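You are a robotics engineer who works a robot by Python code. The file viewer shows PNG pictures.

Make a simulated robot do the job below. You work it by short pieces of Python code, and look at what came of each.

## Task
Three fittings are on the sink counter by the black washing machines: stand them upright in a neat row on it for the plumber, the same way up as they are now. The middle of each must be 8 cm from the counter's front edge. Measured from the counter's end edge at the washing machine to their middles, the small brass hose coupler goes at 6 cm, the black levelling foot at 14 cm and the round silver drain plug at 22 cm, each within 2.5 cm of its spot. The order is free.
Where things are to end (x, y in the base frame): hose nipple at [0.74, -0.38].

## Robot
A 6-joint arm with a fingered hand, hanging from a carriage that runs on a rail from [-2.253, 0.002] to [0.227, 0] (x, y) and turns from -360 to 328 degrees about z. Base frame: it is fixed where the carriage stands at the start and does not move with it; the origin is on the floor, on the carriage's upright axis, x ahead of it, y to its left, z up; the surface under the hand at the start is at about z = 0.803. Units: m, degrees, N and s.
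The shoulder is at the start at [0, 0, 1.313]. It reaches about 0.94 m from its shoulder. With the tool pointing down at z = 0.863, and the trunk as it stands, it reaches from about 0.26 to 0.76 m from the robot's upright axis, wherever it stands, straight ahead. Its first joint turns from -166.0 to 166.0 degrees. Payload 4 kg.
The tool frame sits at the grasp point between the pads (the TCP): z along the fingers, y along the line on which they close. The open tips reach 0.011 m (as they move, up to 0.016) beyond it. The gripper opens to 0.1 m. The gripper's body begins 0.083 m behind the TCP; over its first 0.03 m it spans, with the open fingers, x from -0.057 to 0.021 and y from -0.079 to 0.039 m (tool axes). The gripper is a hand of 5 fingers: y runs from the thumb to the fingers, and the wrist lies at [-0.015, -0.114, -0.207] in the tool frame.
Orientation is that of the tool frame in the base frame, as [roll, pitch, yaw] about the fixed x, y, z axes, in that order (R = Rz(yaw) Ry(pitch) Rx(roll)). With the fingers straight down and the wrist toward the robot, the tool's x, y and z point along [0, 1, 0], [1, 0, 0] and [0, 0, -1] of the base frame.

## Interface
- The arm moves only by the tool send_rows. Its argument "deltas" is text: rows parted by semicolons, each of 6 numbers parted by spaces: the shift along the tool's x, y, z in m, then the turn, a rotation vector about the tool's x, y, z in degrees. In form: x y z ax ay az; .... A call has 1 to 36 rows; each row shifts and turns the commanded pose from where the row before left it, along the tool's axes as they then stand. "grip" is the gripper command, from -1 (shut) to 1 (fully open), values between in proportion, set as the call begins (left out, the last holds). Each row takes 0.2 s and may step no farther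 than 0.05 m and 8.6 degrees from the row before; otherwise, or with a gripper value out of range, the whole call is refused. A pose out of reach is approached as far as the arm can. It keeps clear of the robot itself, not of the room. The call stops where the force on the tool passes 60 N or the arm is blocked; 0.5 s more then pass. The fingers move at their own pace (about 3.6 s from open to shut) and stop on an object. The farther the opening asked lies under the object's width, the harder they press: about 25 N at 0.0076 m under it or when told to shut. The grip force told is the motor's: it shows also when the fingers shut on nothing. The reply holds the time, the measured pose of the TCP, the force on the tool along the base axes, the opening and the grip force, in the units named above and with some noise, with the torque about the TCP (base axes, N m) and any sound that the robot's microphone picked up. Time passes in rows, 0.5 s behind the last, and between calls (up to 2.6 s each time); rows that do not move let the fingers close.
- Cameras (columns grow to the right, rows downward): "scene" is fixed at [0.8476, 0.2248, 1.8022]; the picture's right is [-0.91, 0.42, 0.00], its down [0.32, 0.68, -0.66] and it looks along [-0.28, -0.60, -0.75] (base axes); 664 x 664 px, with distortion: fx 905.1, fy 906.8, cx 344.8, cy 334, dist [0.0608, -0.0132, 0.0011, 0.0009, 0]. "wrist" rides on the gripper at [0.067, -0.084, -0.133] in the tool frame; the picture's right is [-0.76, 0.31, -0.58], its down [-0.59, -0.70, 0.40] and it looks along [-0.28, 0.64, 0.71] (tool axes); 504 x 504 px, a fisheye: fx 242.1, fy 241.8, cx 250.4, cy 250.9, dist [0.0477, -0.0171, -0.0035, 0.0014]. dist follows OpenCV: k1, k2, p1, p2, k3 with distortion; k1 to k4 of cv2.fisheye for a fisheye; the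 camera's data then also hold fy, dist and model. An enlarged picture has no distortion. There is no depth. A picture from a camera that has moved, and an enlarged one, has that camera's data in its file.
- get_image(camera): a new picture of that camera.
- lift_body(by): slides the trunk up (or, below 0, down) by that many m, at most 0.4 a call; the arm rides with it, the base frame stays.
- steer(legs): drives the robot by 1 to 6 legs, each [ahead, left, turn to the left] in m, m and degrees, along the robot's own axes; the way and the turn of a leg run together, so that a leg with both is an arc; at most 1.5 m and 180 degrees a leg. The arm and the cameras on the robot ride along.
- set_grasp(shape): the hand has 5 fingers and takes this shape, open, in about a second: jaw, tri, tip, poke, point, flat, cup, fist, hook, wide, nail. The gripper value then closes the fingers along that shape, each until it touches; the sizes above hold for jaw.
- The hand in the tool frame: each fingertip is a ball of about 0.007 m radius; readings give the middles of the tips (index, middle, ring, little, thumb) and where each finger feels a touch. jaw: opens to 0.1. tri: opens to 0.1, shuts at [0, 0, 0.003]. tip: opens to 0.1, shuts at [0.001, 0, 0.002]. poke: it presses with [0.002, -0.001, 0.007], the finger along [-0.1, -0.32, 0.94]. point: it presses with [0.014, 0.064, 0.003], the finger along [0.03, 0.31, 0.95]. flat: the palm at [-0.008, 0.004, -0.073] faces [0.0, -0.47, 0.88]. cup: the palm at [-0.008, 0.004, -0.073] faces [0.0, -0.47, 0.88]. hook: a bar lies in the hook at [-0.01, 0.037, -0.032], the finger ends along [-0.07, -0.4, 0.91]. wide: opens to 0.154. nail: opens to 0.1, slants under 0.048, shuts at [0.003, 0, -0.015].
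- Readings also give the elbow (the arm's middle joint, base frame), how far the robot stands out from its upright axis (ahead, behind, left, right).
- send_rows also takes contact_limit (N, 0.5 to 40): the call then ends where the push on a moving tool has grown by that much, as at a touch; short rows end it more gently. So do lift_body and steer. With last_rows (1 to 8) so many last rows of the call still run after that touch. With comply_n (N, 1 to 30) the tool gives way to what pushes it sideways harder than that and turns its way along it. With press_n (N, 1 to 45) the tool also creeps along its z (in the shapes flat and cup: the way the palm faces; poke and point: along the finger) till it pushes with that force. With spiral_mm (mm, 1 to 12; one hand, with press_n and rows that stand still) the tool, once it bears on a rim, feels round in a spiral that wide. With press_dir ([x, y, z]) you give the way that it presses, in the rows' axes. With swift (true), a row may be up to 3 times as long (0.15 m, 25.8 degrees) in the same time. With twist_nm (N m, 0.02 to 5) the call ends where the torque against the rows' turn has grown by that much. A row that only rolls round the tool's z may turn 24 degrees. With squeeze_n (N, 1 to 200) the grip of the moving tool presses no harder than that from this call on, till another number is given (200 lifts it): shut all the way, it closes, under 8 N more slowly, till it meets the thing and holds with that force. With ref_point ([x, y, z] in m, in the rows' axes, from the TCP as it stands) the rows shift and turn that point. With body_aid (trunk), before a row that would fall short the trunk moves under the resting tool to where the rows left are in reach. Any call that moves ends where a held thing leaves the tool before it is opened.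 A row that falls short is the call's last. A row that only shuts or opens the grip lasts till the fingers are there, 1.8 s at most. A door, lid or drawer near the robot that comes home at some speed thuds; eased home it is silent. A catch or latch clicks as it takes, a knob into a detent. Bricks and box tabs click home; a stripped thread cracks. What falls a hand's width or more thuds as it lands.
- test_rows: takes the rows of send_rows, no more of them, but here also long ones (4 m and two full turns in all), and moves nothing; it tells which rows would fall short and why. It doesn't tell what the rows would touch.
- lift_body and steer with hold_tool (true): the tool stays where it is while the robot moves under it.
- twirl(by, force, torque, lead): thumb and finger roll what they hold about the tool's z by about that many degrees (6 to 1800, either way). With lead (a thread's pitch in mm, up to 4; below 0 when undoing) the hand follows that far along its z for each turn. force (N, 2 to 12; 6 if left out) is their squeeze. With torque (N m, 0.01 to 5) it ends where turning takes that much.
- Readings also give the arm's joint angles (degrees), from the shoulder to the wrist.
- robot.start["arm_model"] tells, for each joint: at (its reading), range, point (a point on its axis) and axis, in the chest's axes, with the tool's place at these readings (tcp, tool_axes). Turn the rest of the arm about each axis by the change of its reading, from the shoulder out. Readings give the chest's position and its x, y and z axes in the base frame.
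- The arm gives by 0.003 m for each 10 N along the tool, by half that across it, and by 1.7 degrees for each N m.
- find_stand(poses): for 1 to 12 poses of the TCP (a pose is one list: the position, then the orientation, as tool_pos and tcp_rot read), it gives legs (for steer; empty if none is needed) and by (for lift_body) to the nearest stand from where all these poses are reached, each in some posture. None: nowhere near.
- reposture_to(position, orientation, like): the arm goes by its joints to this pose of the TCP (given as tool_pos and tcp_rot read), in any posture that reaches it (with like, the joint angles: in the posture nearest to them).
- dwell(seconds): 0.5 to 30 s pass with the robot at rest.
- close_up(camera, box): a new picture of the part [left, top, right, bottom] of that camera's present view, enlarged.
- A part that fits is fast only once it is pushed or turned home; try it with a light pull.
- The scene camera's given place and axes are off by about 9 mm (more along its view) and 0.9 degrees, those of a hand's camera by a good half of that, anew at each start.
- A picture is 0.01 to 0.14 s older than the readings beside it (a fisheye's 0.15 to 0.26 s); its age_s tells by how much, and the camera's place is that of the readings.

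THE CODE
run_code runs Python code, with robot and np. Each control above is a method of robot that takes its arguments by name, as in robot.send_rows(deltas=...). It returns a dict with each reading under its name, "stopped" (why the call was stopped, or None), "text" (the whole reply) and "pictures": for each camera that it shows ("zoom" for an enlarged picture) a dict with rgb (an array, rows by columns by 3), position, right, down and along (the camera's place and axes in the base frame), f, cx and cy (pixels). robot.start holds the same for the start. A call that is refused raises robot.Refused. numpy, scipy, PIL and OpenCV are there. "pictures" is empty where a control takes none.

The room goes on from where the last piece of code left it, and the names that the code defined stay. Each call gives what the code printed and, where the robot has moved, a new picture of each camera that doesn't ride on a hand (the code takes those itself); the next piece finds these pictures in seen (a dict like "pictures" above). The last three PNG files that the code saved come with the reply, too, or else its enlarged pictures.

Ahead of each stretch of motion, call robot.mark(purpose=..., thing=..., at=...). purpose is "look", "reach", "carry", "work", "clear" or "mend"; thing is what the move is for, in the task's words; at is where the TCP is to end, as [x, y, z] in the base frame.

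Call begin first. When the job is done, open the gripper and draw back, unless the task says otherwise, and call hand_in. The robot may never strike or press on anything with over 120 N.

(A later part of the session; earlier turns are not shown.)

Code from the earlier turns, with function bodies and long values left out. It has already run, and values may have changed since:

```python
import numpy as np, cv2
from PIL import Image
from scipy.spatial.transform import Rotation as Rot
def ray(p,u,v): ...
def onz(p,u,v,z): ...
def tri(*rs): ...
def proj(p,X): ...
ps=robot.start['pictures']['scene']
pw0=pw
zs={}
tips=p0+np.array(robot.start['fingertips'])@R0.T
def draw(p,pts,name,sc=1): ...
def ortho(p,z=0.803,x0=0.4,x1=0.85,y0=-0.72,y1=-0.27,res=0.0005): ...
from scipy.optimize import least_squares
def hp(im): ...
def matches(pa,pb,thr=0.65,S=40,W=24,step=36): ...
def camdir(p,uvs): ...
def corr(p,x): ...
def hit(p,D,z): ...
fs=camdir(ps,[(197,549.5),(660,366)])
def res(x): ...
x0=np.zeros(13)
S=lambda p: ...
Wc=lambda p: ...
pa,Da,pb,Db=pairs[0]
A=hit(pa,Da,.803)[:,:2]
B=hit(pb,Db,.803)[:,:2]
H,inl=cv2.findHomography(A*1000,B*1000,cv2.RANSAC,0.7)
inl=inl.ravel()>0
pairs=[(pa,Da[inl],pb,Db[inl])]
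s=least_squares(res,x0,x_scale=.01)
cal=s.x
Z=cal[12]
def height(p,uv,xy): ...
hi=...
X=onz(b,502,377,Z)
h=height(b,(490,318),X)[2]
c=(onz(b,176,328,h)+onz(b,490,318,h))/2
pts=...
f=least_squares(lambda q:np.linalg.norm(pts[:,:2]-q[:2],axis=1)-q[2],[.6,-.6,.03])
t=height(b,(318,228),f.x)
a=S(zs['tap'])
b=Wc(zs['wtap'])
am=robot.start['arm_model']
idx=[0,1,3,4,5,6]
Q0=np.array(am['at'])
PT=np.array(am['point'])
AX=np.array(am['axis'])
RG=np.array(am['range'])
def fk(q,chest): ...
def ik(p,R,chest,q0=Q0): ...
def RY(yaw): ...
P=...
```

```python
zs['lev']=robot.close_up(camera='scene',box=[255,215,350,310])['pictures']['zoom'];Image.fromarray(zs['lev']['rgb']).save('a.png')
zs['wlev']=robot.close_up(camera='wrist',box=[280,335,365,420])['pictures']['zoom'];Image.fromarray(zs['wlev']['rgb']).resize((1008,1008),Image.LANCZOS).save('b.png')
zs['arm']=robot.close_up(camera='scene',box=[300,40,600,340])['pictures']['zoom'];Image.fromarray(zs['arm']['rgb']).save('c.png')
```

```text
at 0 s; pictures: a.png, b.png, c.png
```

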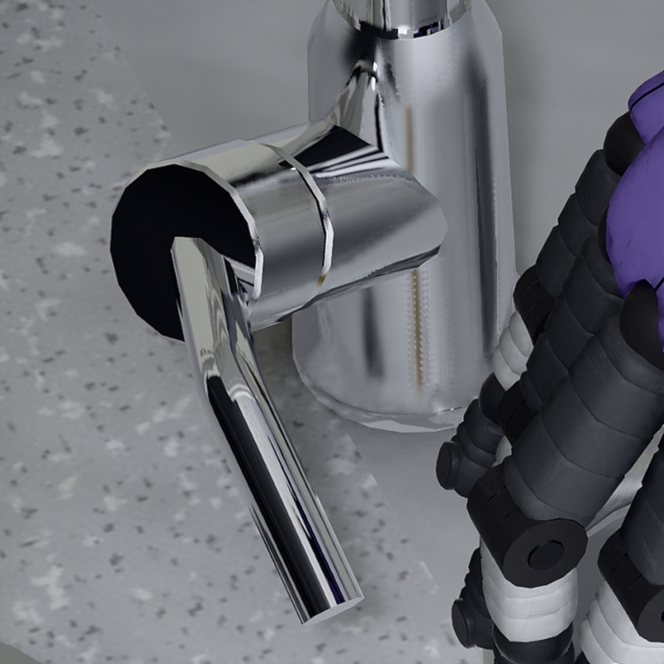

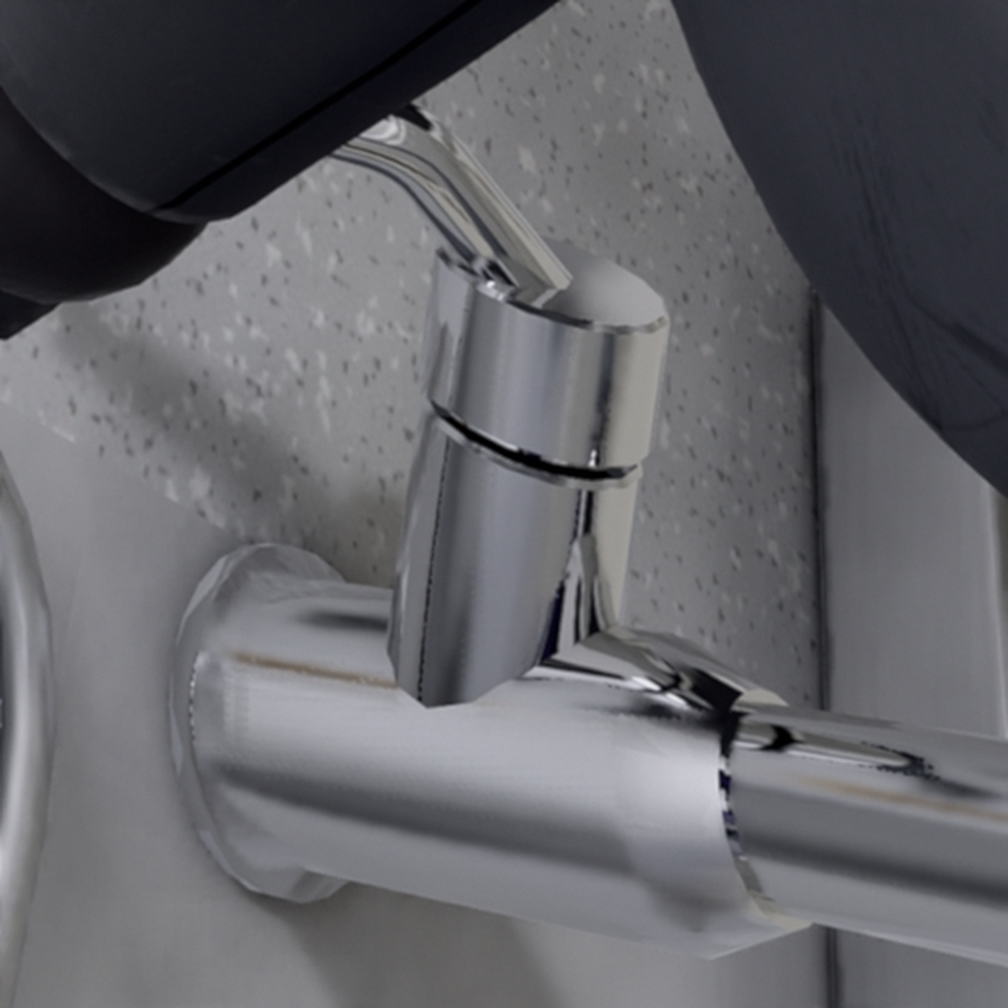

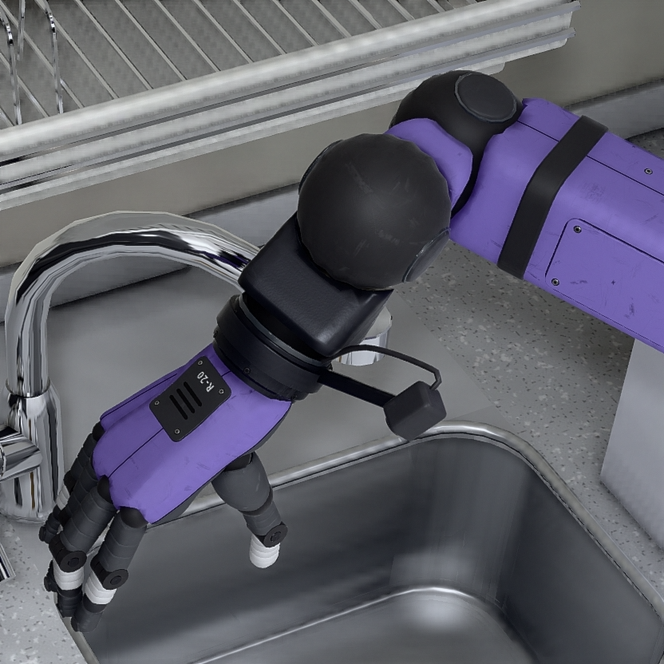

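```python
a=S(zs['lev']);b=Wc(zs['wlev'])
print('root',tri(ray(a,185,238),ray(b,562/2,284/2)))
print('bend',tri(ray(a,228,380),ray(b,395/2,138/2)))
print('notch',tri(ray(a,445,235),ray(b,420/2,706/2)))
for z in (.84,.86,.88,.9,.92):
    X=onz(a,332,610,z);print(X,proj(Wc(pw0),X)*2)
print('spout end',[onz(S(zs['arm']),362,350,z) for z in (.9,.95,1.0)])
print('spout top',[onz(S(zs['arm']),150,230,z) for z in (1.0,1.03,1.06)])
print('cam',proj(S(zs['arm']),pw0['position']),proj(S(zs['arm']),Wc(pw0)['position']))
draw(S(zs['arm']),np.vstack([fk(Q0,np.array(robot.start['chest position']))[2],pw0['position']]),'a.png')
print('box corner',onz(S(ps),650,340,Z),onz(S(ps),571,258,Z))
```

```text
root (array([ 0.534, -0.667,  0.893]), [np.float64(0.0003570654461681391), np.float64(0.0003570654461678088)])
bend (array([ 0.54 , -0.626,  0.891]), [np.float64(0.0013662088817998552), np.float64(0.0013662088818001115)])
notch (array([ 0.471, -0.68 ,  0.858]), [np.float64(0.0003312639705522718), np.float64(0.00033126397055263543)])
[ 0.529 -0.605  0.84 ] [[570.807 708.075]]
[ 0.535 -0.587  0.86 ] [[575.184 688.532]]
[ 0.542 -0.57   0.88 ] [[579.978 666.505]]
[ 0.548 -0.553  0.9  ] [[585.225 641.593]]
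[ 0.555 -0.536  0.92 ] [[590.956 613.339]]
spout end [array([ 0.247, -0.648,  0.9  ]), array([ 0.28 , -0.599,  0.95 ]), array([ 0.313, -0.551,  1.   ])]
spout top [array([ 0.379, -0.708,  1.   ]), array([ 0.396, -0.673,  1.03 ]), array([ 0.414, -0.638,  1.06 ])]
cam [[391.029 437.284]] [[407.986 429.871]]
box corner [ 0.093 -0.36   0.806] [ 0.101 -0.547  0.806]
at 0 s; pictures: a.png
```

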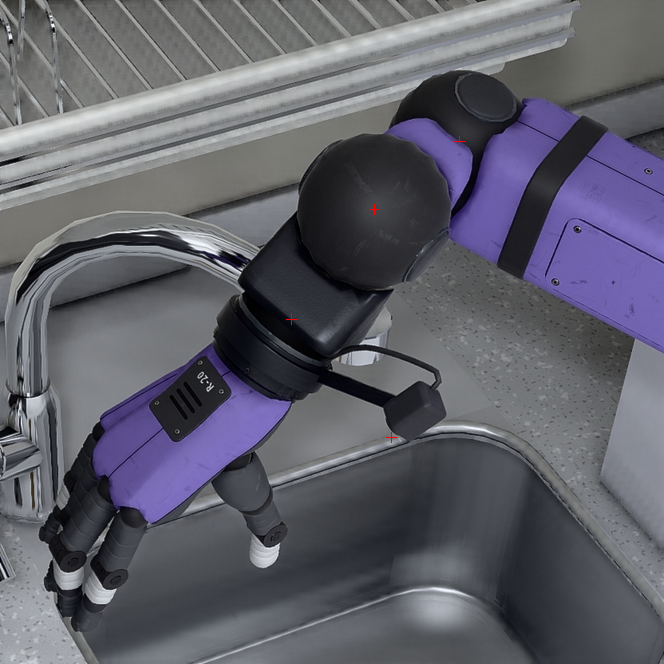

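```python
a=S(zs['arm'])
cl=[(28,390),(28,310),(50,262),(100,235),(160,232),(220,252),(250,268),(370,320),(363,352)]
im=np.ascontiguousarray(cv2.resize(pw0['rgb'],None,fx=2,fy=2,interpolation=cv2.INTER_CUBIC))
base=np.array([.469,-.705,0])
SP={}
for az,col in zip((135,145,155,165,175),[(255,0,0),(0,255,0),(0,0,255),(255,255,0),(0,255,255)]):
    n=np.array([-np.sin(np.radians(az)),np.cos(np.radians(az)),0]);X=[]
    for uv in cl:
        o,d=ray(a,*uv);X.append(o+d*np.dot(base-o,n)/np.dot(d,n))
    SP[az]=np.array(X);print(az,np.round(X,3).tolist())
    cv2.polylines(im,[(proj(Wc(pw0),X)*2).astype(np.int32)],False,col,1)
Image.fromarray(im[600:,550:]).resize((916,816)).save('a.png')
```

```text
135 [[0.469, -0.705, 0.9], [0.467, -0.703, 0.969], [0.456, -0.692, 1.012], [0.433, -0.669, 1.041], [0.406, -0.642, 1.054], [0.379, -0.615, 1.049], [0.365, -0.601, 1.043], [0.312, -0.548, 1.025], [0.313, -0.549, 1.0]]
145 [[0.468, -0.705, 0.9], [0.467, -0.704, 0.968], [0.455, -0.695, 1.009], [0.429, -0.677, 1.034], [0.398, -0.656, 1.042], [0.368, -0.634, 1.032], [0.353, -0.623, 1.022], [0.29, -0.58, 0.993], [0.291, -0.581, 0.967]]
155 [[0.468, -0.705, 0.9], [0.467, -0.704, 0.968], [0.453, -0.698, 1.007], [0.425, -0.685, 1.028], [0.392, -0.669, 1.03], [0.358, -0.653, 1.015], [0.34, -0.645, 1.003], [0.268, -0.611, 0.961], [0.27, -0.612, 0.935]]
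165 [[0.468, -0.705, 0.9], [0.467, -0.704, 0.968], [0.452, -0.701, 1.004], [0.422, -0.692, 1.021], [0.385, -0.682, 1.019], [0.347, -0.672, 0.998], [0.327, -0.667, 0.982], [0.245, -0.645, 0.928], [0.247, -0.646, 0.9]]
175 [[0.468, -0.705, 0.9], [0.466, -0.705, 0.967], [0.451, -0.703, 1.002], [0.418, -0.701, 1.014], [0.378, -0.697, 1.006], [0.336, -0.693, 0.979], [0.313, -0.691, 0.96], [0.219, -0.683, 0.89], [0.222, -0.683, 0.861]]
at 0 s; pictures: a.png
```

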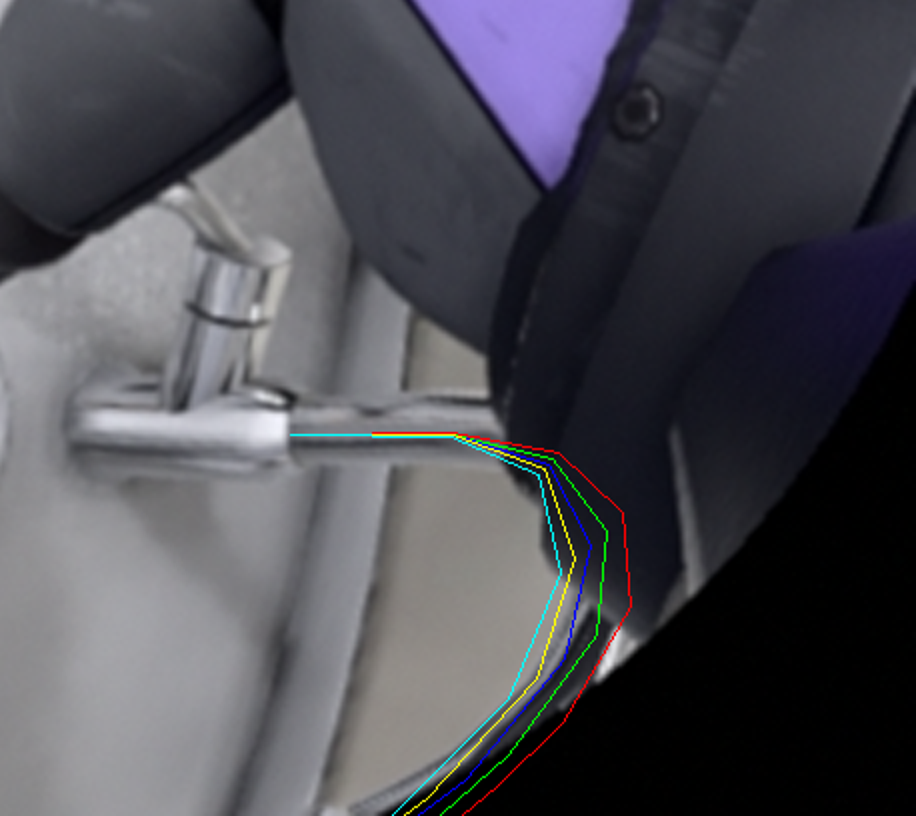

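```python
def RT(yaw,tilt,pitch=0): return RY(yaw)@Rot.from_euler('y',-tilt,degrees=True).as_matrix()@Rot.from_euler('x',pitch,degrees=True).as_matrix()
print(RT(90,18))
def show(n,p,R,ch):
    q,e=ik(np.array(p),R,np.array(ch),[50,40,0,60,0,-60,0]);print(n,ch,q.round(0),round(e,4),fk(q,np.array(ch))[2][2:5].round(2).tolist(),'cam',np.array(p)+R@[.075,-.095,-.145])
for yaw in (90,80,70):
    print('yaw',yaw)
    for ch in ([0,0,1.312],[.22,0,1.312]):
        show('brass',P['brass'],RT(yaw,18),ch)
    show('mid',[.5,-.38,.87],RT(yaw,18),[0,0,1.312])
    show('tb',P['tb'],RT(yaw,18),[.22,0,1.312])
for yaw in (80,70,60,45,30):
    print('yaw',yaw)
    for n in ('foot','tf','plug','tp'):
        show(n,np.array(P[n])+[0,0,.015*(n in('foot','tf'))],RT(yaw,15),[.225,0,1.312])
```

```text
[[ 0.     1.     0.   ]
 [ 0.951 -0.    -0.309]
 [-0.309  0.    -0.951]]
yaw 90
brass [0, 0, 1.312] [ 50.  53.   0.  27. -23. -41. -34.] 0.0 [[0.21, -0.24, 1.12], [0.36, -0.43, 1.04], [0.43, -0.46, 1.03]] cam [ 0.448 -0.395  0.94 ]
brass [0.22, 0, 1.312] [ 74.  30.   0.  72. -64. -56. -13.] 0.0 [[0.28, -0.21, 1.01], [0.35, -0.45, 1.02], [0.43, -0.46, 1.03]] cam [ 0.448 -0.395  0.94 ]
mid [0, 0, 1.312] [ 47.  27.   0.  83. -42. -67.  -7.] 0.0 [[0.14, -0.15, 1.0], [0.31, -0.33, 1.05], [0.39, -0.33, 1.07]] cam [ 0.405 -0.264  0.985]
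tb [0.22, 0, 1.312] [ 43.  27.   0.  75. -28. -60. -20.] 0.0 [[0.37, -0.14, 1.0], [0.55, -0.31, 1.01], [0.62, -0.33, 1.03]] cam [ 0.643 -0.264  0.94 ]
yaw 80
brass [0, 0, 1.312] [ 47.  48.   0.  37. -13. -44. -30.] 0.0 [[0.21, -0.22, 1.09], [0.37, -0.4, 1.03], [0.44, -0.44, 1.03]] cam [ 0.47 -0.38  0.94]
brass [0.22, 0, 1.312] [ 71.  25.   0.  79. -52. -59. -12.] 0.0 [[0.28, -0.18, 0.99], [0.37, -0.42, 1.02], [0.44, -0.44, 1.03]] cam [ 0.47 -0.38  0.94]
mid [0, 0, 1.312] [ 41.  24.   0.  87. -16. -70. -20.] 0.0 [[0.14, -0.12, 0.99], [0.33, -0.28, 1.04], [0.4, -0.31, 1.07]] cam [ 0.427 -0.249  0.985]
tb [0.22, 0, 1.312] [ 38.  25.   0.  78.  -8. -62. -26.] 0.0 [[0.37, -0.12, 0.99], [0.57, -0.27, 1.01], [0.63, -0.31, 1.03]] cam [ 0.665 -0.249  0.94 ]
yaw 70
brass [0, 0, 1.312] [ 43.  47.   0.  39.  -1. -46. -28.] 0.0 [[0.22, -0.2, 1.09], [0.4, -0.37, 1.03], [0.45, -0.43, 1.03]] cam [ 0.493 -0.369  0.94 ]
brass [0.22, 0, 1.312] [ 67.  21.   0.  84. -36. -63. -15.] 0.0 [[0.29, -0.16, 0.98], [0.39, -0.39, 1.01], [0.45, -0.43, 1.03]] cam [ 0.493 -0.369  0.94 ]
mid [0, 0, 1.312] [ 33.  25.   0.  87.  18. -70. -38.] 0.0 [[0.16, -0.1, 0.99], [0.36, -0.24, 1.04], [0.41, -0.29, 1.07]] cam [ 0.45  -0.238  0.985]
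tb [0.22, 0, 1.312] [ 33.  25.   0.  77.  13. -62. -33.] 0.0 [[0.38, -0.1, 0.99], [0.59, -0.24, 1.01], [0.65, -0.29, 1.03]] cam [ 0.688 -0.238  0.94 ]
yaw 80
foot [0.225, 0, 1.312] [ 55.  62.   0.  12. -17. -32. -34.] 0.0199 [[0.42, -0.28, 1.17], [0.56, -0.47, 1.06], [0.62, -0.51, 1.04]] cam [ 0.658 -0.471  0.956]
tf [0.225, 0, 1.312] [ 50.  18.   0.  91. -38. -68.  -5.] 0.0 [[0.32, -0.12, 0.97], [0.48, -0.31, 1.02], [0.55, -0.32, 1.04]] cam [ 0.584 -0.255  0.956]
plug [0.225, 0, 1.312] [ 67.  61.   0.  10. -28. -35. -38.] 0.0029 [[0.36, -0.32, 1.17], [0.45, -0.52, 1.05], [0.51, -0.57, 1.03]] cam [ 0.541 -0.505  0.946]
tp [0.225, 0, 1.312] [ 62.  12.   0.  99. -58. -66.   5.] 0.0 [[0.28, -0.1, 0.96], [0.4, -0.32, 1.01], [0.47, -0.32, 1.03]] cam [ 0.504 -0.255  0.946]
yaw 70
foot [0.225, 0, 1.312] [ 52.  61.   0.  12.  -9. -32. -29.] 0.0133 [[0.43, -0.27, 1.17], [0.57, -0.45, 1.06], [0.63, -0.5, 1.04]] cam [ 0.68  -0.46   0.956]
tf [0.225, 0, 1.312] [ 43.  15.   0.  94.  -8. -70. -20.] 0.0 [[0.32, -0.09, 0.96], [0.5, -0.26, 1.01], [0.56, -0.3, 1.04]] cam [ 0.606 -0.244  0.956]
plug [0.225, 0, 1.312] [ 65.  52.   0.  31. -22. -43. -29.] 0.0 [[0.36, -0.28, 1.11], [0.46, -0.5, 1.04], [0.52, -0.55, 1.03]] cam [ 0.563 -0.494  0.946]
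tp [0.225, 0, 1.312] [ 56.   8.   0. 103. -32. -70.  -7.] 0.0 [[0.28, -0.07, 0.95], [0.41, -0.28, 1.0], [0.48, -0.3, 1.03]] cam [ 0.526 -0.244  0.946]
yaw 60
foot [0.225, 0, 1.312] [ 50.  61.   0.  12.  -1. -32. -24.] 0.0107 [[0.45, -0.26, 1.17], [0.59, -0.44, 1.06], [0.64, -0.49, 1.04]] cam [ 0.705 -0.453  0.956]
tf [0.225, 0, 1.312] [ 35.  16.   0.  93.  25. -69. -37.] 0.0 [[0.34, -0.08, 0.97], [0.54, -0.22, 1.02], [0.58, -0.29, 1.04]] cam [ 0.631 -0.237  0.956]
plug [0.225, 0, 1.312] [ 61.  48.   0.  38. -12. -47. -25.] 0.0 [[0.37, -0.26, 1.09], [0.49, -0.48, 1.03], [0.54, -0.54, 1.03]] cam [ 0.588 -0.487  0.946]
tp [0.225, 0, 1.312] [ 45.   6.   0. 104.   8. -71. -28.] 0.0 [[0.28, -0.06, 0.95], [0.45, -0.23, 1.0], [0.5, -0.29, 1.03]] cam [ 0.551 -0.237  0.946]
yaw 45
foot [0.225, 0, 1.312] [ 46.  61.   0.  12.  12. -32. -17.] 0.0153 [[0.46, -0.25, 1.17], [0.62, -0.41, 1.06], [0.66, -0.48, 1.04]] cam [ 0.743 -0.451  0.956]
tf [0.225, 0, 1.312] [ 27.  22.   0.  86.  58. -63. -49.] 0.0 [[0.38, -0.08, 0.98], [0.6, -0.19, 1.03], [0.6, -0.27, 1.04]] cam [ 0.669 -0.235  0.956]
plug [0.225, 0, 1.312] [ 56.  47.   0.  40.   7. -47. -23.] 0.0 [[0.39, -0.25, 1.09], [0.53, -0.45, 1.03], [0.56, -0.52, 1.03]] cam [ 0.626 -0.485  0.946]
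tp [0.225, 0, 1.312] [ 33.  12.   0. 100.  55. -67. -52.] 0.0 [[0.32, -0.06, 0.96], [0.53, -0.2, 1.01], [0.52, -0.27, 1.03]] cam [ 0.589 -0.235  0.946]
yaw 30
foot [0.225, 0, 1.312] [ 43.  62.   0.  11.  23. -32.  -9.] 0.0281 [[0.48, -0.23, 1.17], [0.65, -0.39, 1.06], [0.67, -0.46, 1.04]] cam [ 0.78  -0.459  0.956]
tf [0.225, 0, 1.312] [ 24.  28.   0.  77.  75. -57. -48.] 0.0 [[0.42, -0.08, 1.0], [0.65, -0.18, 1.03], [0.63, -0.26, 1.04]] cam [ 0.706 -0.243  0.956]
plug [0.225, 0, 1.312] [ 52.  52.   0.  29.  23. -42. -18.] 0.0 [[0.42, -0.25, 1.12], [0.57, -0.44, 1.04], [0.59, -0.51, 1.03]] cam [ 0.663 -0.493  0.946]
tp [0.225, 0, 1.312] [ 28.  18.   0.  92.  78. -60. -56.] 0.0 [[0.36, -0.07, 0.97], [0.58, -0.19, 1.02], [0.55, -0.26, 1.03]] cam [ 0.626 -0.243  0.946]
at 0 s; pictures: none, as the robot has not moved
```

```python
H_=1.255
show('brass',P['brass'],RT(88,18),[0,0,H_]);show('mid',[.51,-.39,.87],RT(80,18),[0,0,H_]);show('tb',P['tb'],RT(80,18),[.22,0,H_])
show('foot',[.732,-.596,.832],RT(60,10),[.22,0,H_]);show('foot^',[.725,-.585,.89],RT(60,10),[.22,0,H_]);show('tf',[.658,-.38,.832],RT(60,10),[.22,0,H_])
show('plug',P['plug'],RT(40,15),[.22,0,H_]);show('tp',P['tp'],RT(62,15),[.22,0,H_])
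last=robot.start
def rd(r,extra=()):
    global last
    last=r
    print(r['text'])
    return r
def pose(r=None):
    r=r or last
    return np.array(r['tool_pos']),Rot.from_euler('xyz',r['tcp_rot'],degrees=True).as_matrix()
from scipy.interpolate import PchipInterpolator
def plan(wps,start=None,step=.025,astep=5,tail=0):
    p,R=start or cmd
    Ps=np.array([p]+[np.array(w[0],float) for w in wps]);Rs=[R]+[w[1] for w in wps]
    V=np.array([Rot.from_matrix(r@R.T).as_rotvec() for r in Rs])
    L=np.maximum(np.linalg.norm(np.diff(Ps,axis=0),axis=1)/step,np.degrees(np.linalg.norm(np.diff(V,axis=0),axis=1))/astep)+1e-6
    T=np.r_[0,np.cumsum(L)];n=max(2,int(np.ceil(T[-1]*1.3)))
    u=np.arange(1,n+1)/n;u=(.5*u+.5*(3*u**2-2*u**3))*T[-1]
    f=PchipInterpolator(T,np.hstack([Ps,V]))(u)
    rows=[];poses=[];pp,RR=p,R
    for x in f:
        Rn=Rot.from_rotvec(x[3:]).as_matrix()@R
        rows.append(np.r_[RR.T@(x[:3]-pp),Rot.from_matrix(RR.T@Rn).as_rotvec(degrees=True)]);pp,RR=x[:3],Rn;poses.append((pp,RR))
    rows+= [np.zeros(6)]*tail
    return '; '.join(' '.join('%.5f'%v for v in r) for r in rows),poses
def sim(poses,ch=None,q=None,every=2):
    q=np.array(q if q is not None else last['joint angles']);ch=np.array(ch if ch is not None else last['chest position'])
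    for i,(p,R) in enumerate(poses):
        q,e=ik(p,R,ch,q)
        if i%every==0 or i==len(poses)-1: print(p,q.round(0),round(e,4),fk(q,ch)[2][2:5].round(2).tolist())
    return q
def go(wps,step=.025,astep=5,tail=0,**kw):
    global cmd
    d,poses=plan(wps,step=step,astep=astep,tail=tail)
    r=rd(robot.send_rows(deltas=d,**kw))
    cmd=poses[-1] if not r['stopped'] else pose(r)
    return r
cmd=pose()
robot.mark(purpose='reach',thing='small brass hose coupler',at=[.543,-.511,.825])
r=rd(robot.set_grasp(shape='tri'))
d,ps_=plan([([.535,-.485,.965],RT(88,18))]);sim(ps_)
zs['hand2']=robot.close_up(camera='scene',box=[305,215,445,355])['pictures']['zoom']
p_,R_=pose();draw(S(zs['hand2']),p_+np.array(r['fingertips'])@R_.T,'a.png')
```

```text
brass [0, 0, 1.255] [ 50.  50.   0.  44. -28. -53. -26.] 0.0 [[0.2, -0.24, 1.04], [0.36, -0.43, 1.02], [0.43, -0.46, 1.03]] cam [ 0.452 -0.392  0.94 ]
mid [0, 0, 1.255] [ 43.  30.   0.  88. -30. -77.  -7.] 0.0 [[0.16, -0.15, 0.95], [0.34, -0.31, 1.04], [0.41, -0.32, 1.07]] cam [ 0.437 -0.259  0.985]
tb [0.22, 0, 1.255] [ 39.  27.   0.  85. -13. -71. -21.] 0.0 [[0.38, -0.13, 0.94], [0.57, -0.28, 1.0], [0.63, -0.31, 1.03]] cam [ 0.665 -0.249  0.94 ]
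foot [0.22, 0, 1.255] [ 52.  66.   0.  12.  -7. -40. -19.] 0.0022 [[0.44, -0.28, 1.14], [0.59, -0.46, 1.05], [0.64, -0.52, 1.04]] cam [ 0.699 -0.463  0.962]
foot^ [0.22, 0, 1.255] [ 52.  56.   0.  43. -12. -61. -13.] 0.0 [[0.42, -0.26, 1.08], [0.58, -0.46, 1.08], [0.64, -0.51, 1.1]] cam [ 0.692 -0.452  1.02 ]
tf [0.22, 0, 1.255] [ 38.  20.   0.  99.  16. -80. -29.] 0.0 [[0.35, -0.1, 0.92], [0.53, -0.25, 1.0], [0.57, -0.3, 1.04]] cam [ 0.625 -0.247  0.962]
plug [0.22, 0, 1.255] [ 54.  47.   0.  49.  18. -56. -27.] 0.0 [[0.4, -0.24, 1.03], [0.55, -0.44, 1.02], [0.57, -0.52, 1.03]] cam [ 0.638 -0.487  0.946]
tp [0.22, 0, 1.255] [ 46.  10.   0. 111.   5. -81. -28.] 0.0 [[0.29, -0.07, 0.9], [0.45, -0.24, 0.99], [0.5, -0.29, 1.03]] cam [ 0.546 -0.238  0.946]
time: 0.9
tool_pos: [0.492, -0.443, 0.981]
tcp_rot: [-180.0, 0.0, 90.0]
contact_force: [-0.1, -0.2, -0.2]
wrist_torque: [-0.02, 0.0, 0.03]
gripper_width: 0.0997
grip_force: 0.0
shape: tri
fingertips: [[0.0094, 0.0555, 0.0005], [-0.0083, 0.0571, 0.0041], [-0.0241, -0.016, -0.0351], [-0.0351, -0.014, -0.0416], [0.0002, -0.0582, 0.003]]
joint angles: [58.0, 57.2, 0.0, 50.8, -83.7, -59.1, 30.7]
elbow: [0.1771, -0.2839, 1.1439]
trunk travel left (down, up): [-0.586, 0.014]
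robot x, y, heading: [0.0022, -0.0014, 0.2]
stands out: [0.564, 0.098, 0.099, 0.552]
chest position: [-0.0002, -0.0009, 1.3121]
chest axes: [[1.0, 0.0, 0.0], [0.0, 1.0, 0.0], [0.0, 0.0, 1.0]]
[ 0.499 -0.449  0.979] [ 57.  56.   0.  53. -80. -61.  28.] 0.0 [[0.18, -0.28, 1.14], [0.31, -0.49, 1.18], [0.38, -0.45, 1.19]]
[ 0.519 -0.469  0.971] [ 54.  52.   0.  58. -65. -65.  12.] 0.0 [[0.19, -0.26, 1.11], [0.33, -0.46, 1.17], [0.41, -0.44, 1.18]]
[ 0.535 -0.485  0.965] [ 51.  49.   0.  62. -46. -66.  -5.] 0.0 [[0.19, -0.24, 1.09], [0.35, -0.43, 1.15], [0.42, -0.43, 1.17]]
at 1 s; pictures: scene, a.png
```

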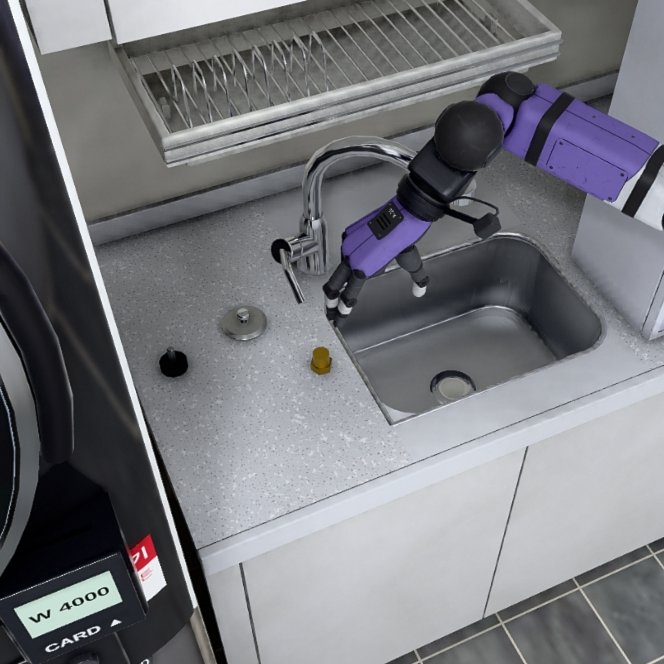

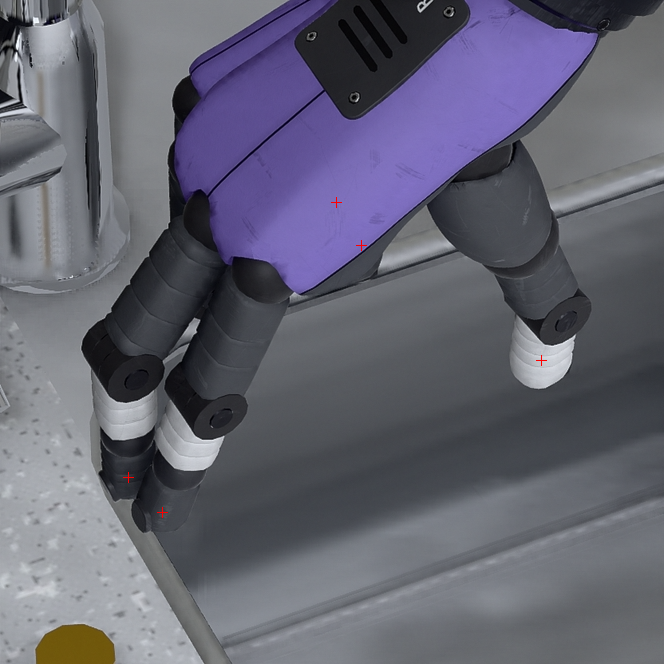

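```python
Rb=RT(88,18)
d,ps_=plan([([.542,-.498,.868],Rb)]);print(robot.test_rows(deltas=d)['text'])
r=go([([.542,-.498,.868],Rb)],grip=0.15)
views=[]
def snap(name,half=45,wbox=(150,200,350,400)):
    p_,R_=pose()
    u,v=proj(S(ps),p_+[0,0,-.01])[0]
    sz=robot.close_up(camera='scene',box=[int(u-half),int(v-half),int(u-half)+2*half,int(v-half)+2*half])['pictures']['zoom']
    wf=robot.get_image(camera='wrist')['pictures']['wrist']
    wz=robot.close_up(camera='wrist',box=list(wbox))['pictures']['zoom']
    T=p_+np.array(last['fingertips'])@R_.T
    draw(S(sz),np.vstack([T[[0,1,4]],p_]),'a.png');draw(Wc(wz),np.vstack([T,p_]),'b.png',2);draw(Wc(wf),[p_],'c.png',2)
    V=dict(name=name,sz=sz,wf=wf,wz=wz,T=T,p=p_,R=R_);views.append(V);return V
v1=snap('hover brass')
```

```text
every row is in reach
fingertips at the last pose, as now bent (base frame): [[0.598, -0.492, 0.865], [0.599, -0.51, 0.867], [0.526, -0.51, 0.909], [0.528, -0.518, 0.919], [0.485, -0.498, 0.865]]
time: 3.1
tool_pos: [0.5438, -0.5004, 0.8661]
tcp_rot: [-179.9, 18.1, 88.1]
contact_force: [-0.2, 0.1, 0.8]
wrist_torque: [0.03, 0.01, -0.01]
gripper_width: 0.0585
grip_force: 0.1
shape: tri
fingertips: [[0.0089, 0.0363, 0.0035], [-0.0088, 0.0363, 0.0026], [-0.0245, -0.0164, -0.0409], [-0.034, -0.0159, -0.0478], [-0.0001, -0.036, 0.0033]]
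joint angles: [49.1, 47.4, 0.0, 45.5, -26.3, -52.0, -26.6]
elbow: [0.1952, -0.2274, 1.0881]
joints allow a turn about the tool's z of: [80.0, -10.0]
trunk travel left (down, up): [-0.586, 0.014]
robot x, y, heading: [0.0022, -0.0014, 0.2]
stands out: [0.609, 0.1, 0.1, 0.542]
chest position: [-0.0002, -0.001, 1.3121]
chest axes: [[1.0, 0.0, 0.0], [0.0, 1.0, -0.0001], [0.0, 0.0001, 1.0]]
at 3 s; pictures: scene, a.png, b.png, c.png
```

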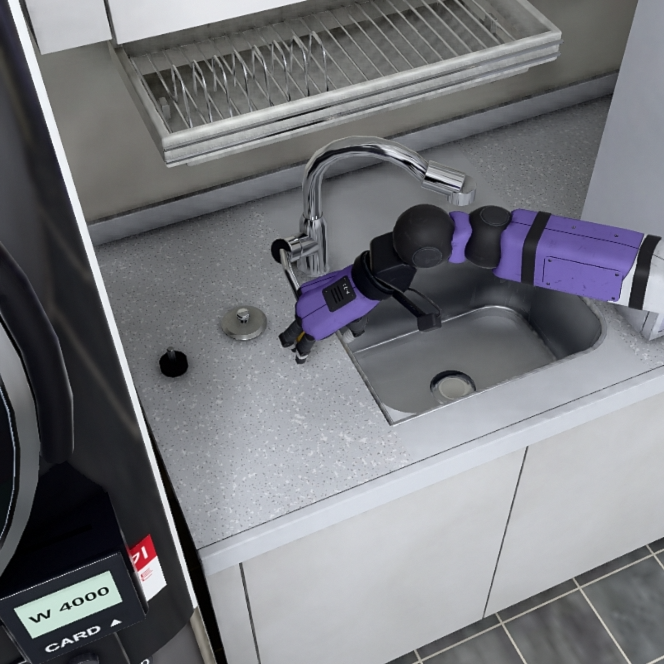

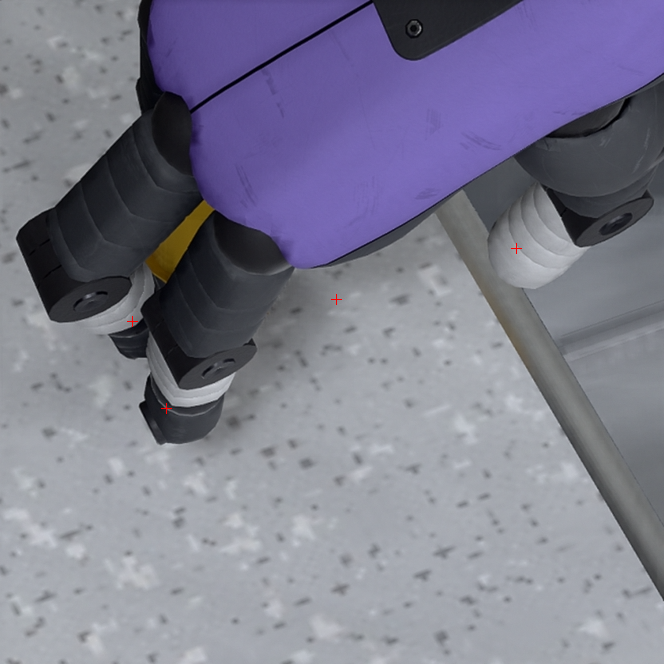

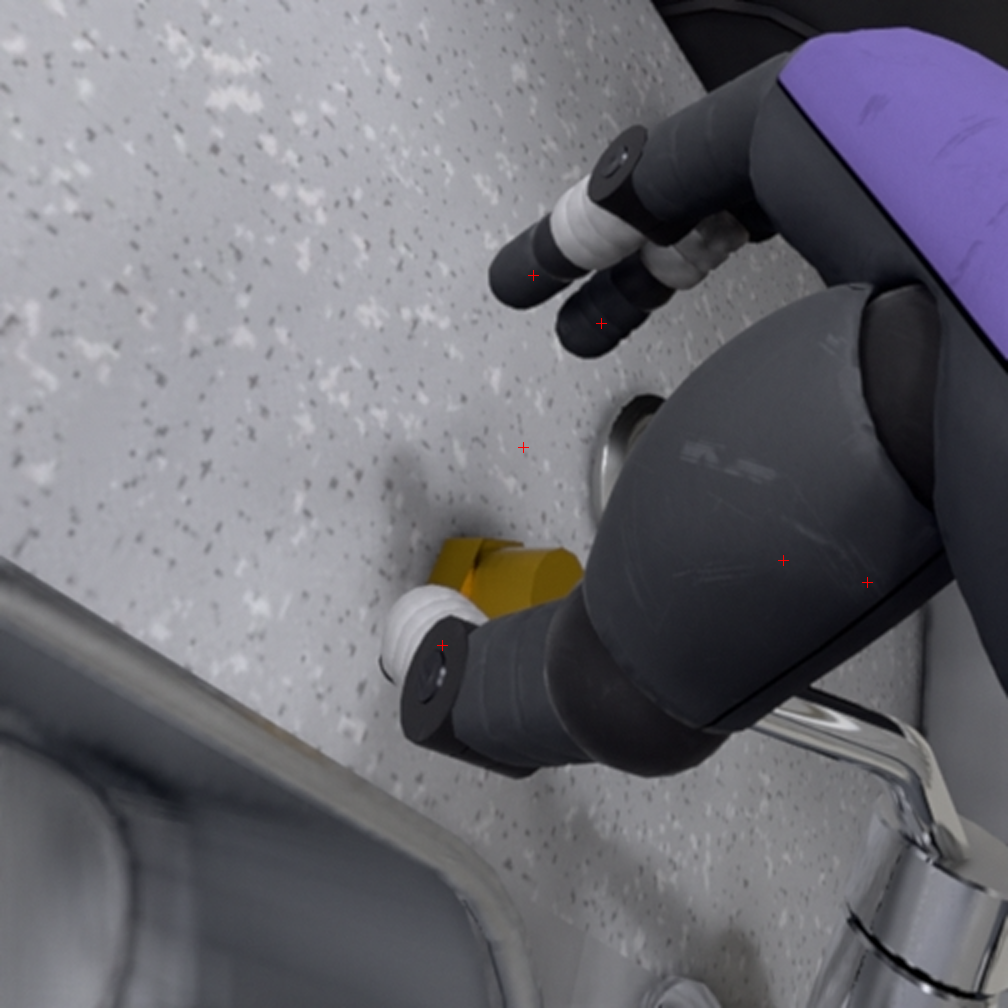

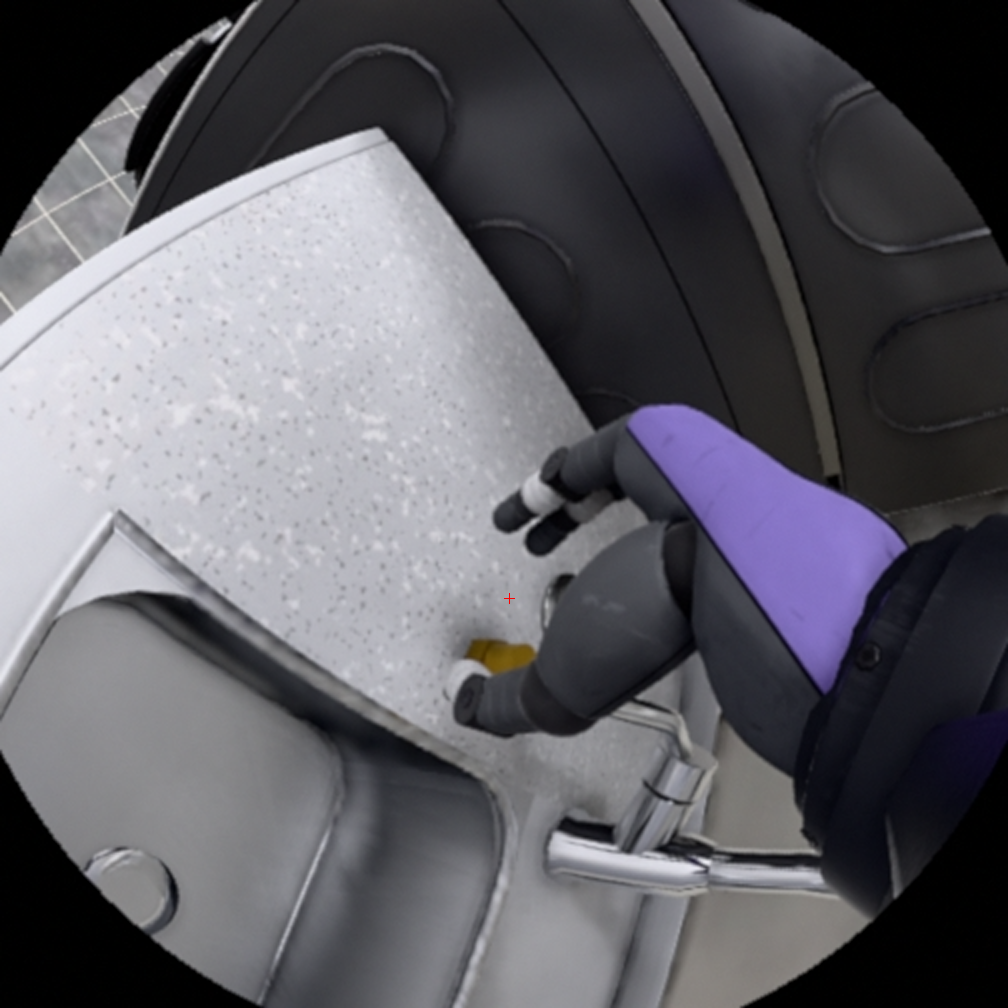

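```python
def addpair(pa,pb,thr=.6):
    a,b=S(pa),Wc(pb)
    m=matches(a,b,thr=thr,S=24)
    Da=camdir(pa,[x for x,y in m]);Db=camdir(pb,[y for x,y in m])
    A=hit(a,Da,.803)[:,:2];B=hit(b,Db,.803)[:,:2]
    H,inl=cv2.findHomography(A*1000,B*1000,cv2.RANSAC,0.6);inl=inl.ravel()>0
    print(len(m),inl.sum());pairs.append((pa,Da[inl],pb,Db[inl]))
wz=robot.close_up(camera='wrist',box=[50,110,330,390])['pictures']['zoom']
print(wz['position'],v1['wz']['position'],v1['p']+v1['R']@[.067,-.084,-.133])
addpair(zs['cnt'],wz)
pobs=[('s',zs['hand'],tips[0],(155,503),7),('s',zs['hand'],tips[1],(121,470),7),('s',zs['hand'],tips[3],(83,317),8),
      ('s',v1['sz'],v1['T'][0],(180,408),12),('s',v1['sz'],v1['T'][1],(143,324),12),
      ('w',zs['wcorner'],tips[0],(682/2,588/2),4),('w',zs['wcorner'],tips[1],(735/2,638/2),4),('w',zs['wcorner'],tips[2],(806/2,679/2),4),
      ('w',v1['wz'],v1['T'][0],(522/2,276/2),4),('w',v1['wz'],v1['T'][1],(589/2,325/2),4)]
def res(x):
    r=[x[:3]/[.006,.006,.009],x[3:6]/np.radians(.6),x[6:9]/[.0035,.0035,.005],x[9:12]/np.radians(.35),[(x[12]-.803)/.002]]
    for i,(pa,Da,pb,Db) in enumerate(pairs):
        e=x[13+6*i:19+6*i];r.append(e/([.0005]*3+[.002]*3))
        r.append(((hit(corr(pa,x[:6]),Da,x[12])-hit(corr(pb,x[6:12]+e),Db,x[12]))[:,:2]/.0007).ravel())
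    for k,p,X,uv,s in pobs:
        r.append((proj(corr(p,x[:6] if k=='s' else x[6:12]),X)[0]-uv)/s)
    e=hit(corr(ps,x[:6]),fs,x[12]); r.append([(e[0,1]-e[1,1])/.003])
    return np.concatenate(r)
def calib():
    global cal,Z,OB
    x0=np.r_[cal[:13],np.zeros(6*len(pairs))]
    s=least_squares(res,x0,x_scale=.01);cal=s.x;Z=cal[12]
    with np.printoptions(precision=4):
        print(cal[:13], np.sqrt(np.mean(s.fun**2)),s.fun[:13],s.fun[-2*len(pobs)-1:]); print(np.sqrt(np.diag(np.linalg.inv(s.jac.T@s.jac)))[:13])
        b=S(zs['brass']);OB={}
        OB['brass']=(onz(b,216,379,Z+.012)+onz(b,453,314,Z+.012))/2
        b=S(zs['foot']);OB['foot']=(onz(b,176,328,Z+.012)+onz(b,490,318,Z+.012))/2
        OB['plug']=onz(S(zs['plug']),318,228,Z+.025)
        OB['corner']=onz(S(zs['corner']),228,366,Z)
        print(OB)
calib()
c=OB['brass'];th=np.radians(np.arange(0,360,30))
draw(Wc(v1['wz']),np.c_[c[0]+.012*np.cos(th),c[1]+.012*np.sin(th),0*th+Z+.03],'a.png',2)
```

```text
[ 0.463 -0.392  0.971] [ 0.463 -0.392  0.971] [ 0.464 -0.393  0.972]
164 164
[ 0.0075  0.0014 -0.0135 -0.0081 -0.0082 -0.0083 -0.0003 -0.0043 -0.0141 -0.0078 -0.0042 -0.0002  0.8026] 0.22279562894494914 [ 1.2454  0.2377 -1.5022 -0.7772 -0.7804 -0.7942 -0.0832 -1.2344 -2.8132 -1.2827 -0.6841 -0.032  -0.2016] [ 1.0068 -0.1983  0.9528 -0.317   0.9665  0.3361 -0.3827 -0.2744 -0.0541 -0.4441 -0.5963 -0.3844 -0.6038 -0.4012 -0.6809 -1.0688  0.6436 -0.3488  0.6751 -0.4744  0.1347]
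[0.0032 0.0021 0.0054 0.0016 0.0027 0.0023 0.0007 0.0009 0.0015 0.0026 0.0019 0.0023 0.0011]
{'brass': array([ 0.5418, -0.5125,  0.8146]), 'foot': array([ 0.7323, -0.5996,  0.8146]), 'plug': array([ 0.6138, -0.6343,  0.8276]), 'corner': array([ 0.7926, -0.3001,  0.8026])}
at 3 s; pictures: a.png
```

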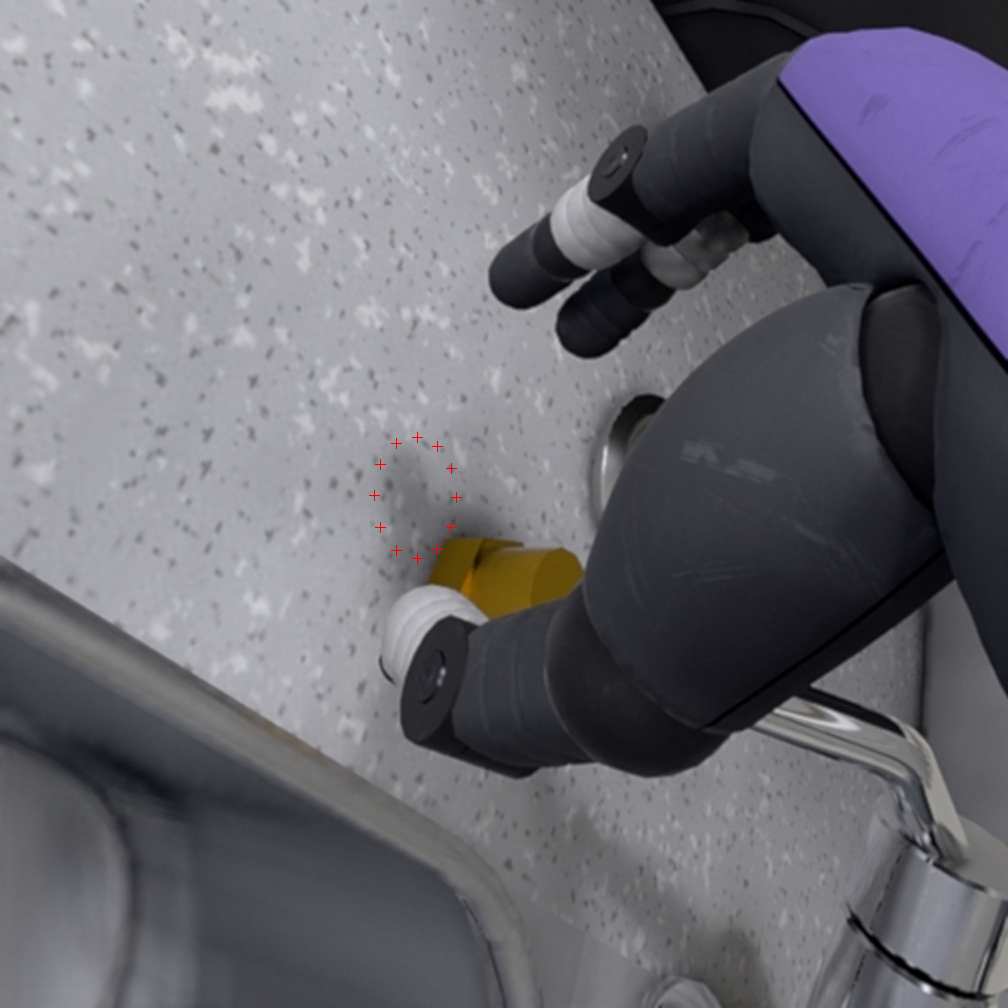

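```python
zs['b2']=robot.close_up(camera='wrist',box=[215,290,295,370])['pictures']['zoom'];Image.fromarray(zs['b2']['rgb']).resize((1008,1008),Image.LANCZOS).save('a.png')
zs['s2']=robot.close_up(camera='scene',box=[130,250,370,490])['pictures']['zoom']
draw(S(zs['s2']),[OB['brass'],OB['foot'],OB['plug']],'b.png')
zs['s3']=robot.close_up(camera='scene',box=[275,305,335,365])['pictures']['zoom'];Image.fromarray(zs['s3']['rgb']).save('c.png')
print(onz(Wc(v1['wz']),557/2,595/2,Z+.03))
```

```text
[ 0.547 -0.564  0.833]
at 3 s; pictures: a.png, b.png, c.png
```

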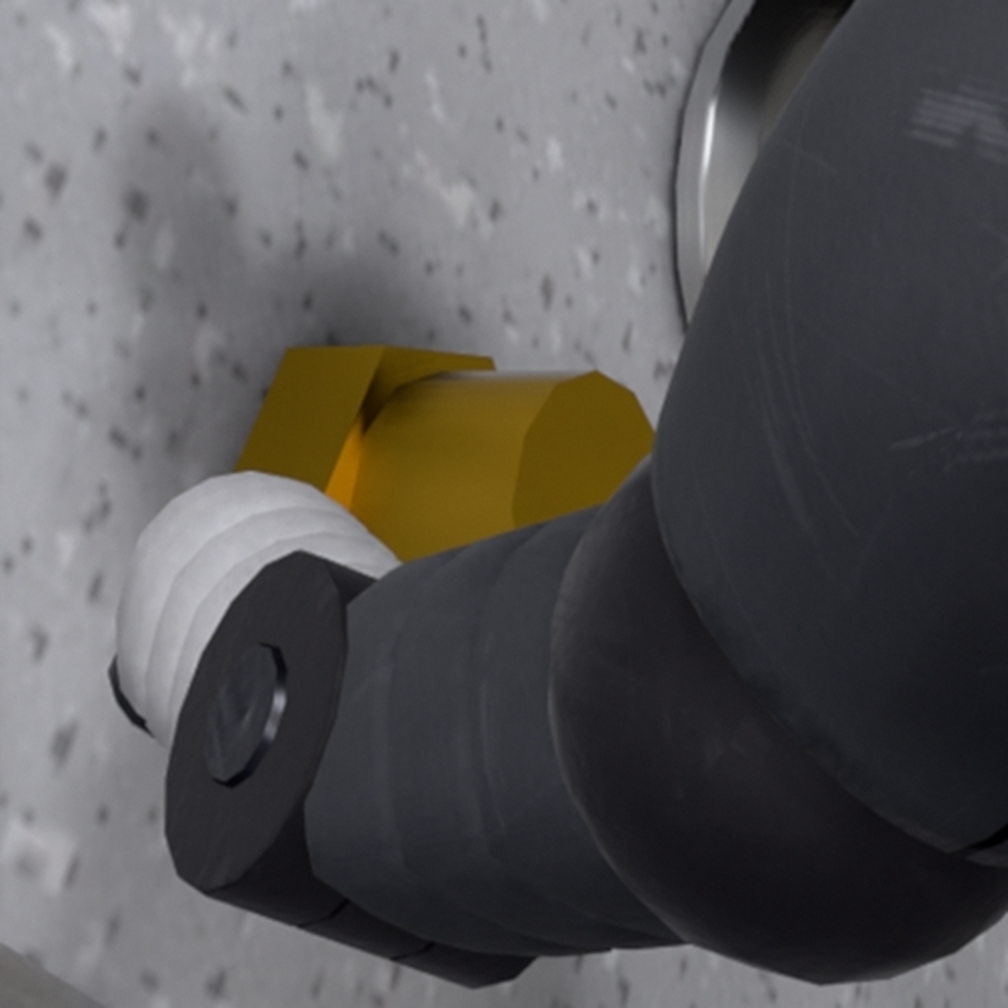

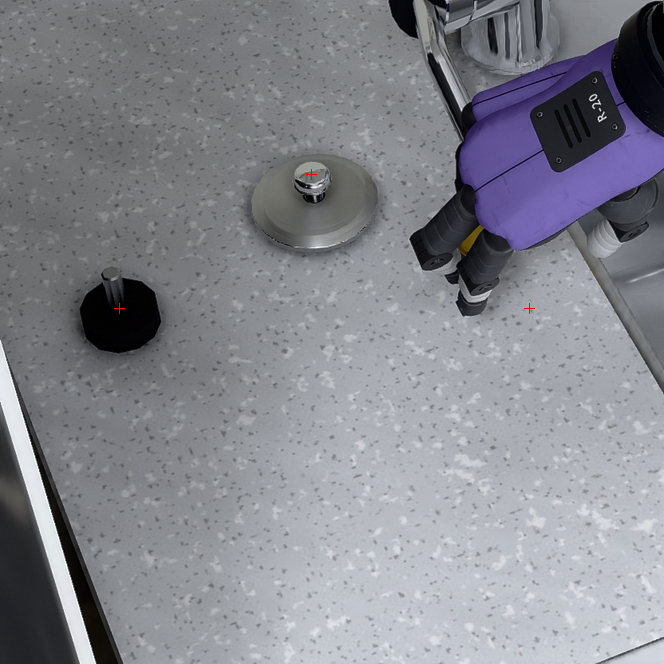

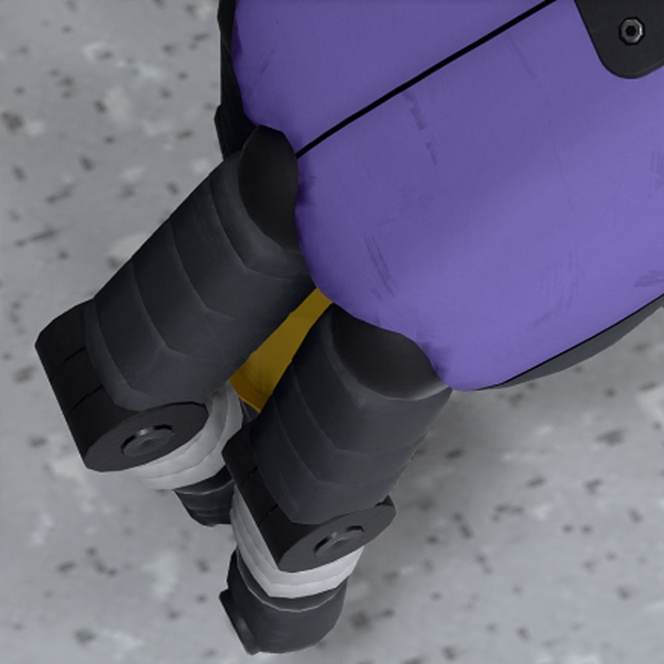

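```python
np.set_printoptions(precision=4)
b=Wc(zs['b2'])
A=onz(b,287/2,349/2,Z);A2=onz(b,386/2,345/2,Z+.012);B=onz(b,492/2,357/2,Z+.012);print(A,A2,B,np.linalg.norm(A2-B))
pts=np.array([onz(b,u/2,v/2,Z+.03) for u,v in [(596,370),(557,385),(526,434),(513,500),(634,393),(653,430)]])
f=least_squares(lambda q:np.linalg.norm(pts[:,:2]-q[:2],axis=1)-.012,[.547,-.564]);print(f.x,f.fun)
c=f.x;print(np.linalg.norm(A2[:2]-c),np.linalg.norm(B[:2]-c),np.degrees(np.arctan2(*(A2[:2]-c)[::-1])))
def ring(c,r,z,n=12,a0=0):
    th=np.radians(a0+np.arange(n)*360/n);return np.c_[c[0]+r*np.cos(th),c[1]+r*np.sin(th),0*th+z]
draw(b,np.vstack([ring(c,.012,Z+.03),ring(c,.012,Z+.012)]),'a.png',2)
draw(S(zs['s3']),np.vstack([ring(c,.012,Z+.03),ring(c,.012,Z+.012)]),'b.png')
a=S(zs['lev']);w=Wc(v1['wz'])
print('bend',tri(ray(a,228,380),ray(w,903/2,755/2),ray(Wc(zs['wlev']),395/2,138/2)))
print('root',tri(ray(a,185,238),ray(w,960/2,858/2),ray(Wc(zs['wlev']),562/2,284/2)))
o,d1=ray(w,780/2,712/2);_,d2=ray(w,890/2,751/2);n=np.cross(d1,d2)
for uv in [(332,610),(280,497),(240,410)]:
    oo,d=ray(a,*uv);print('lever',oo+d*np.dot(o-oo,n)/np.dot(d,n))
zs['wl2']=robot.close_up(camera='wrist',box=[290,335,370,415])['pictures']['zoom'];Image.fromarray(zs['wl2']['rgb']).resize((1008,1008),Image.LANCZOS).save('c.png')
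```

```text
[ 0.5554 -0.5533  0.8026] [ 0.5556 -0.5534  0.8146] [ 0.5623 -0.5678  0.8146] 0.01584997224164788
[ 0.5462 -0.5665] [ 0.0001  0.     -0.0001 -0.0001  0.0001 -0.0003]
0.016122537957430554 0.016181065977565415 54.27569654556543
bend (array([ 0.5414, -0.6297,  0.8896]), [np.float64(0.0009456718007632896), np.float64(0.00023355647526580834), np.float64(0.0009826296648615097)])
root (array([ 0.5341, -0.6731,  0.8898]), [np.float64(0.0004675267299851769), np.float64(0.0010112993427763316), np.float64(0.0011930641673275953)])
lever [ 0.5374 -0.5874  0.8615]
lever [ 0.5395 -0.6086  0.8755]
lever [ 0.5411 -0.6249  0.8864]
at 3 s; pictures: a.png, b.png, c.png
```

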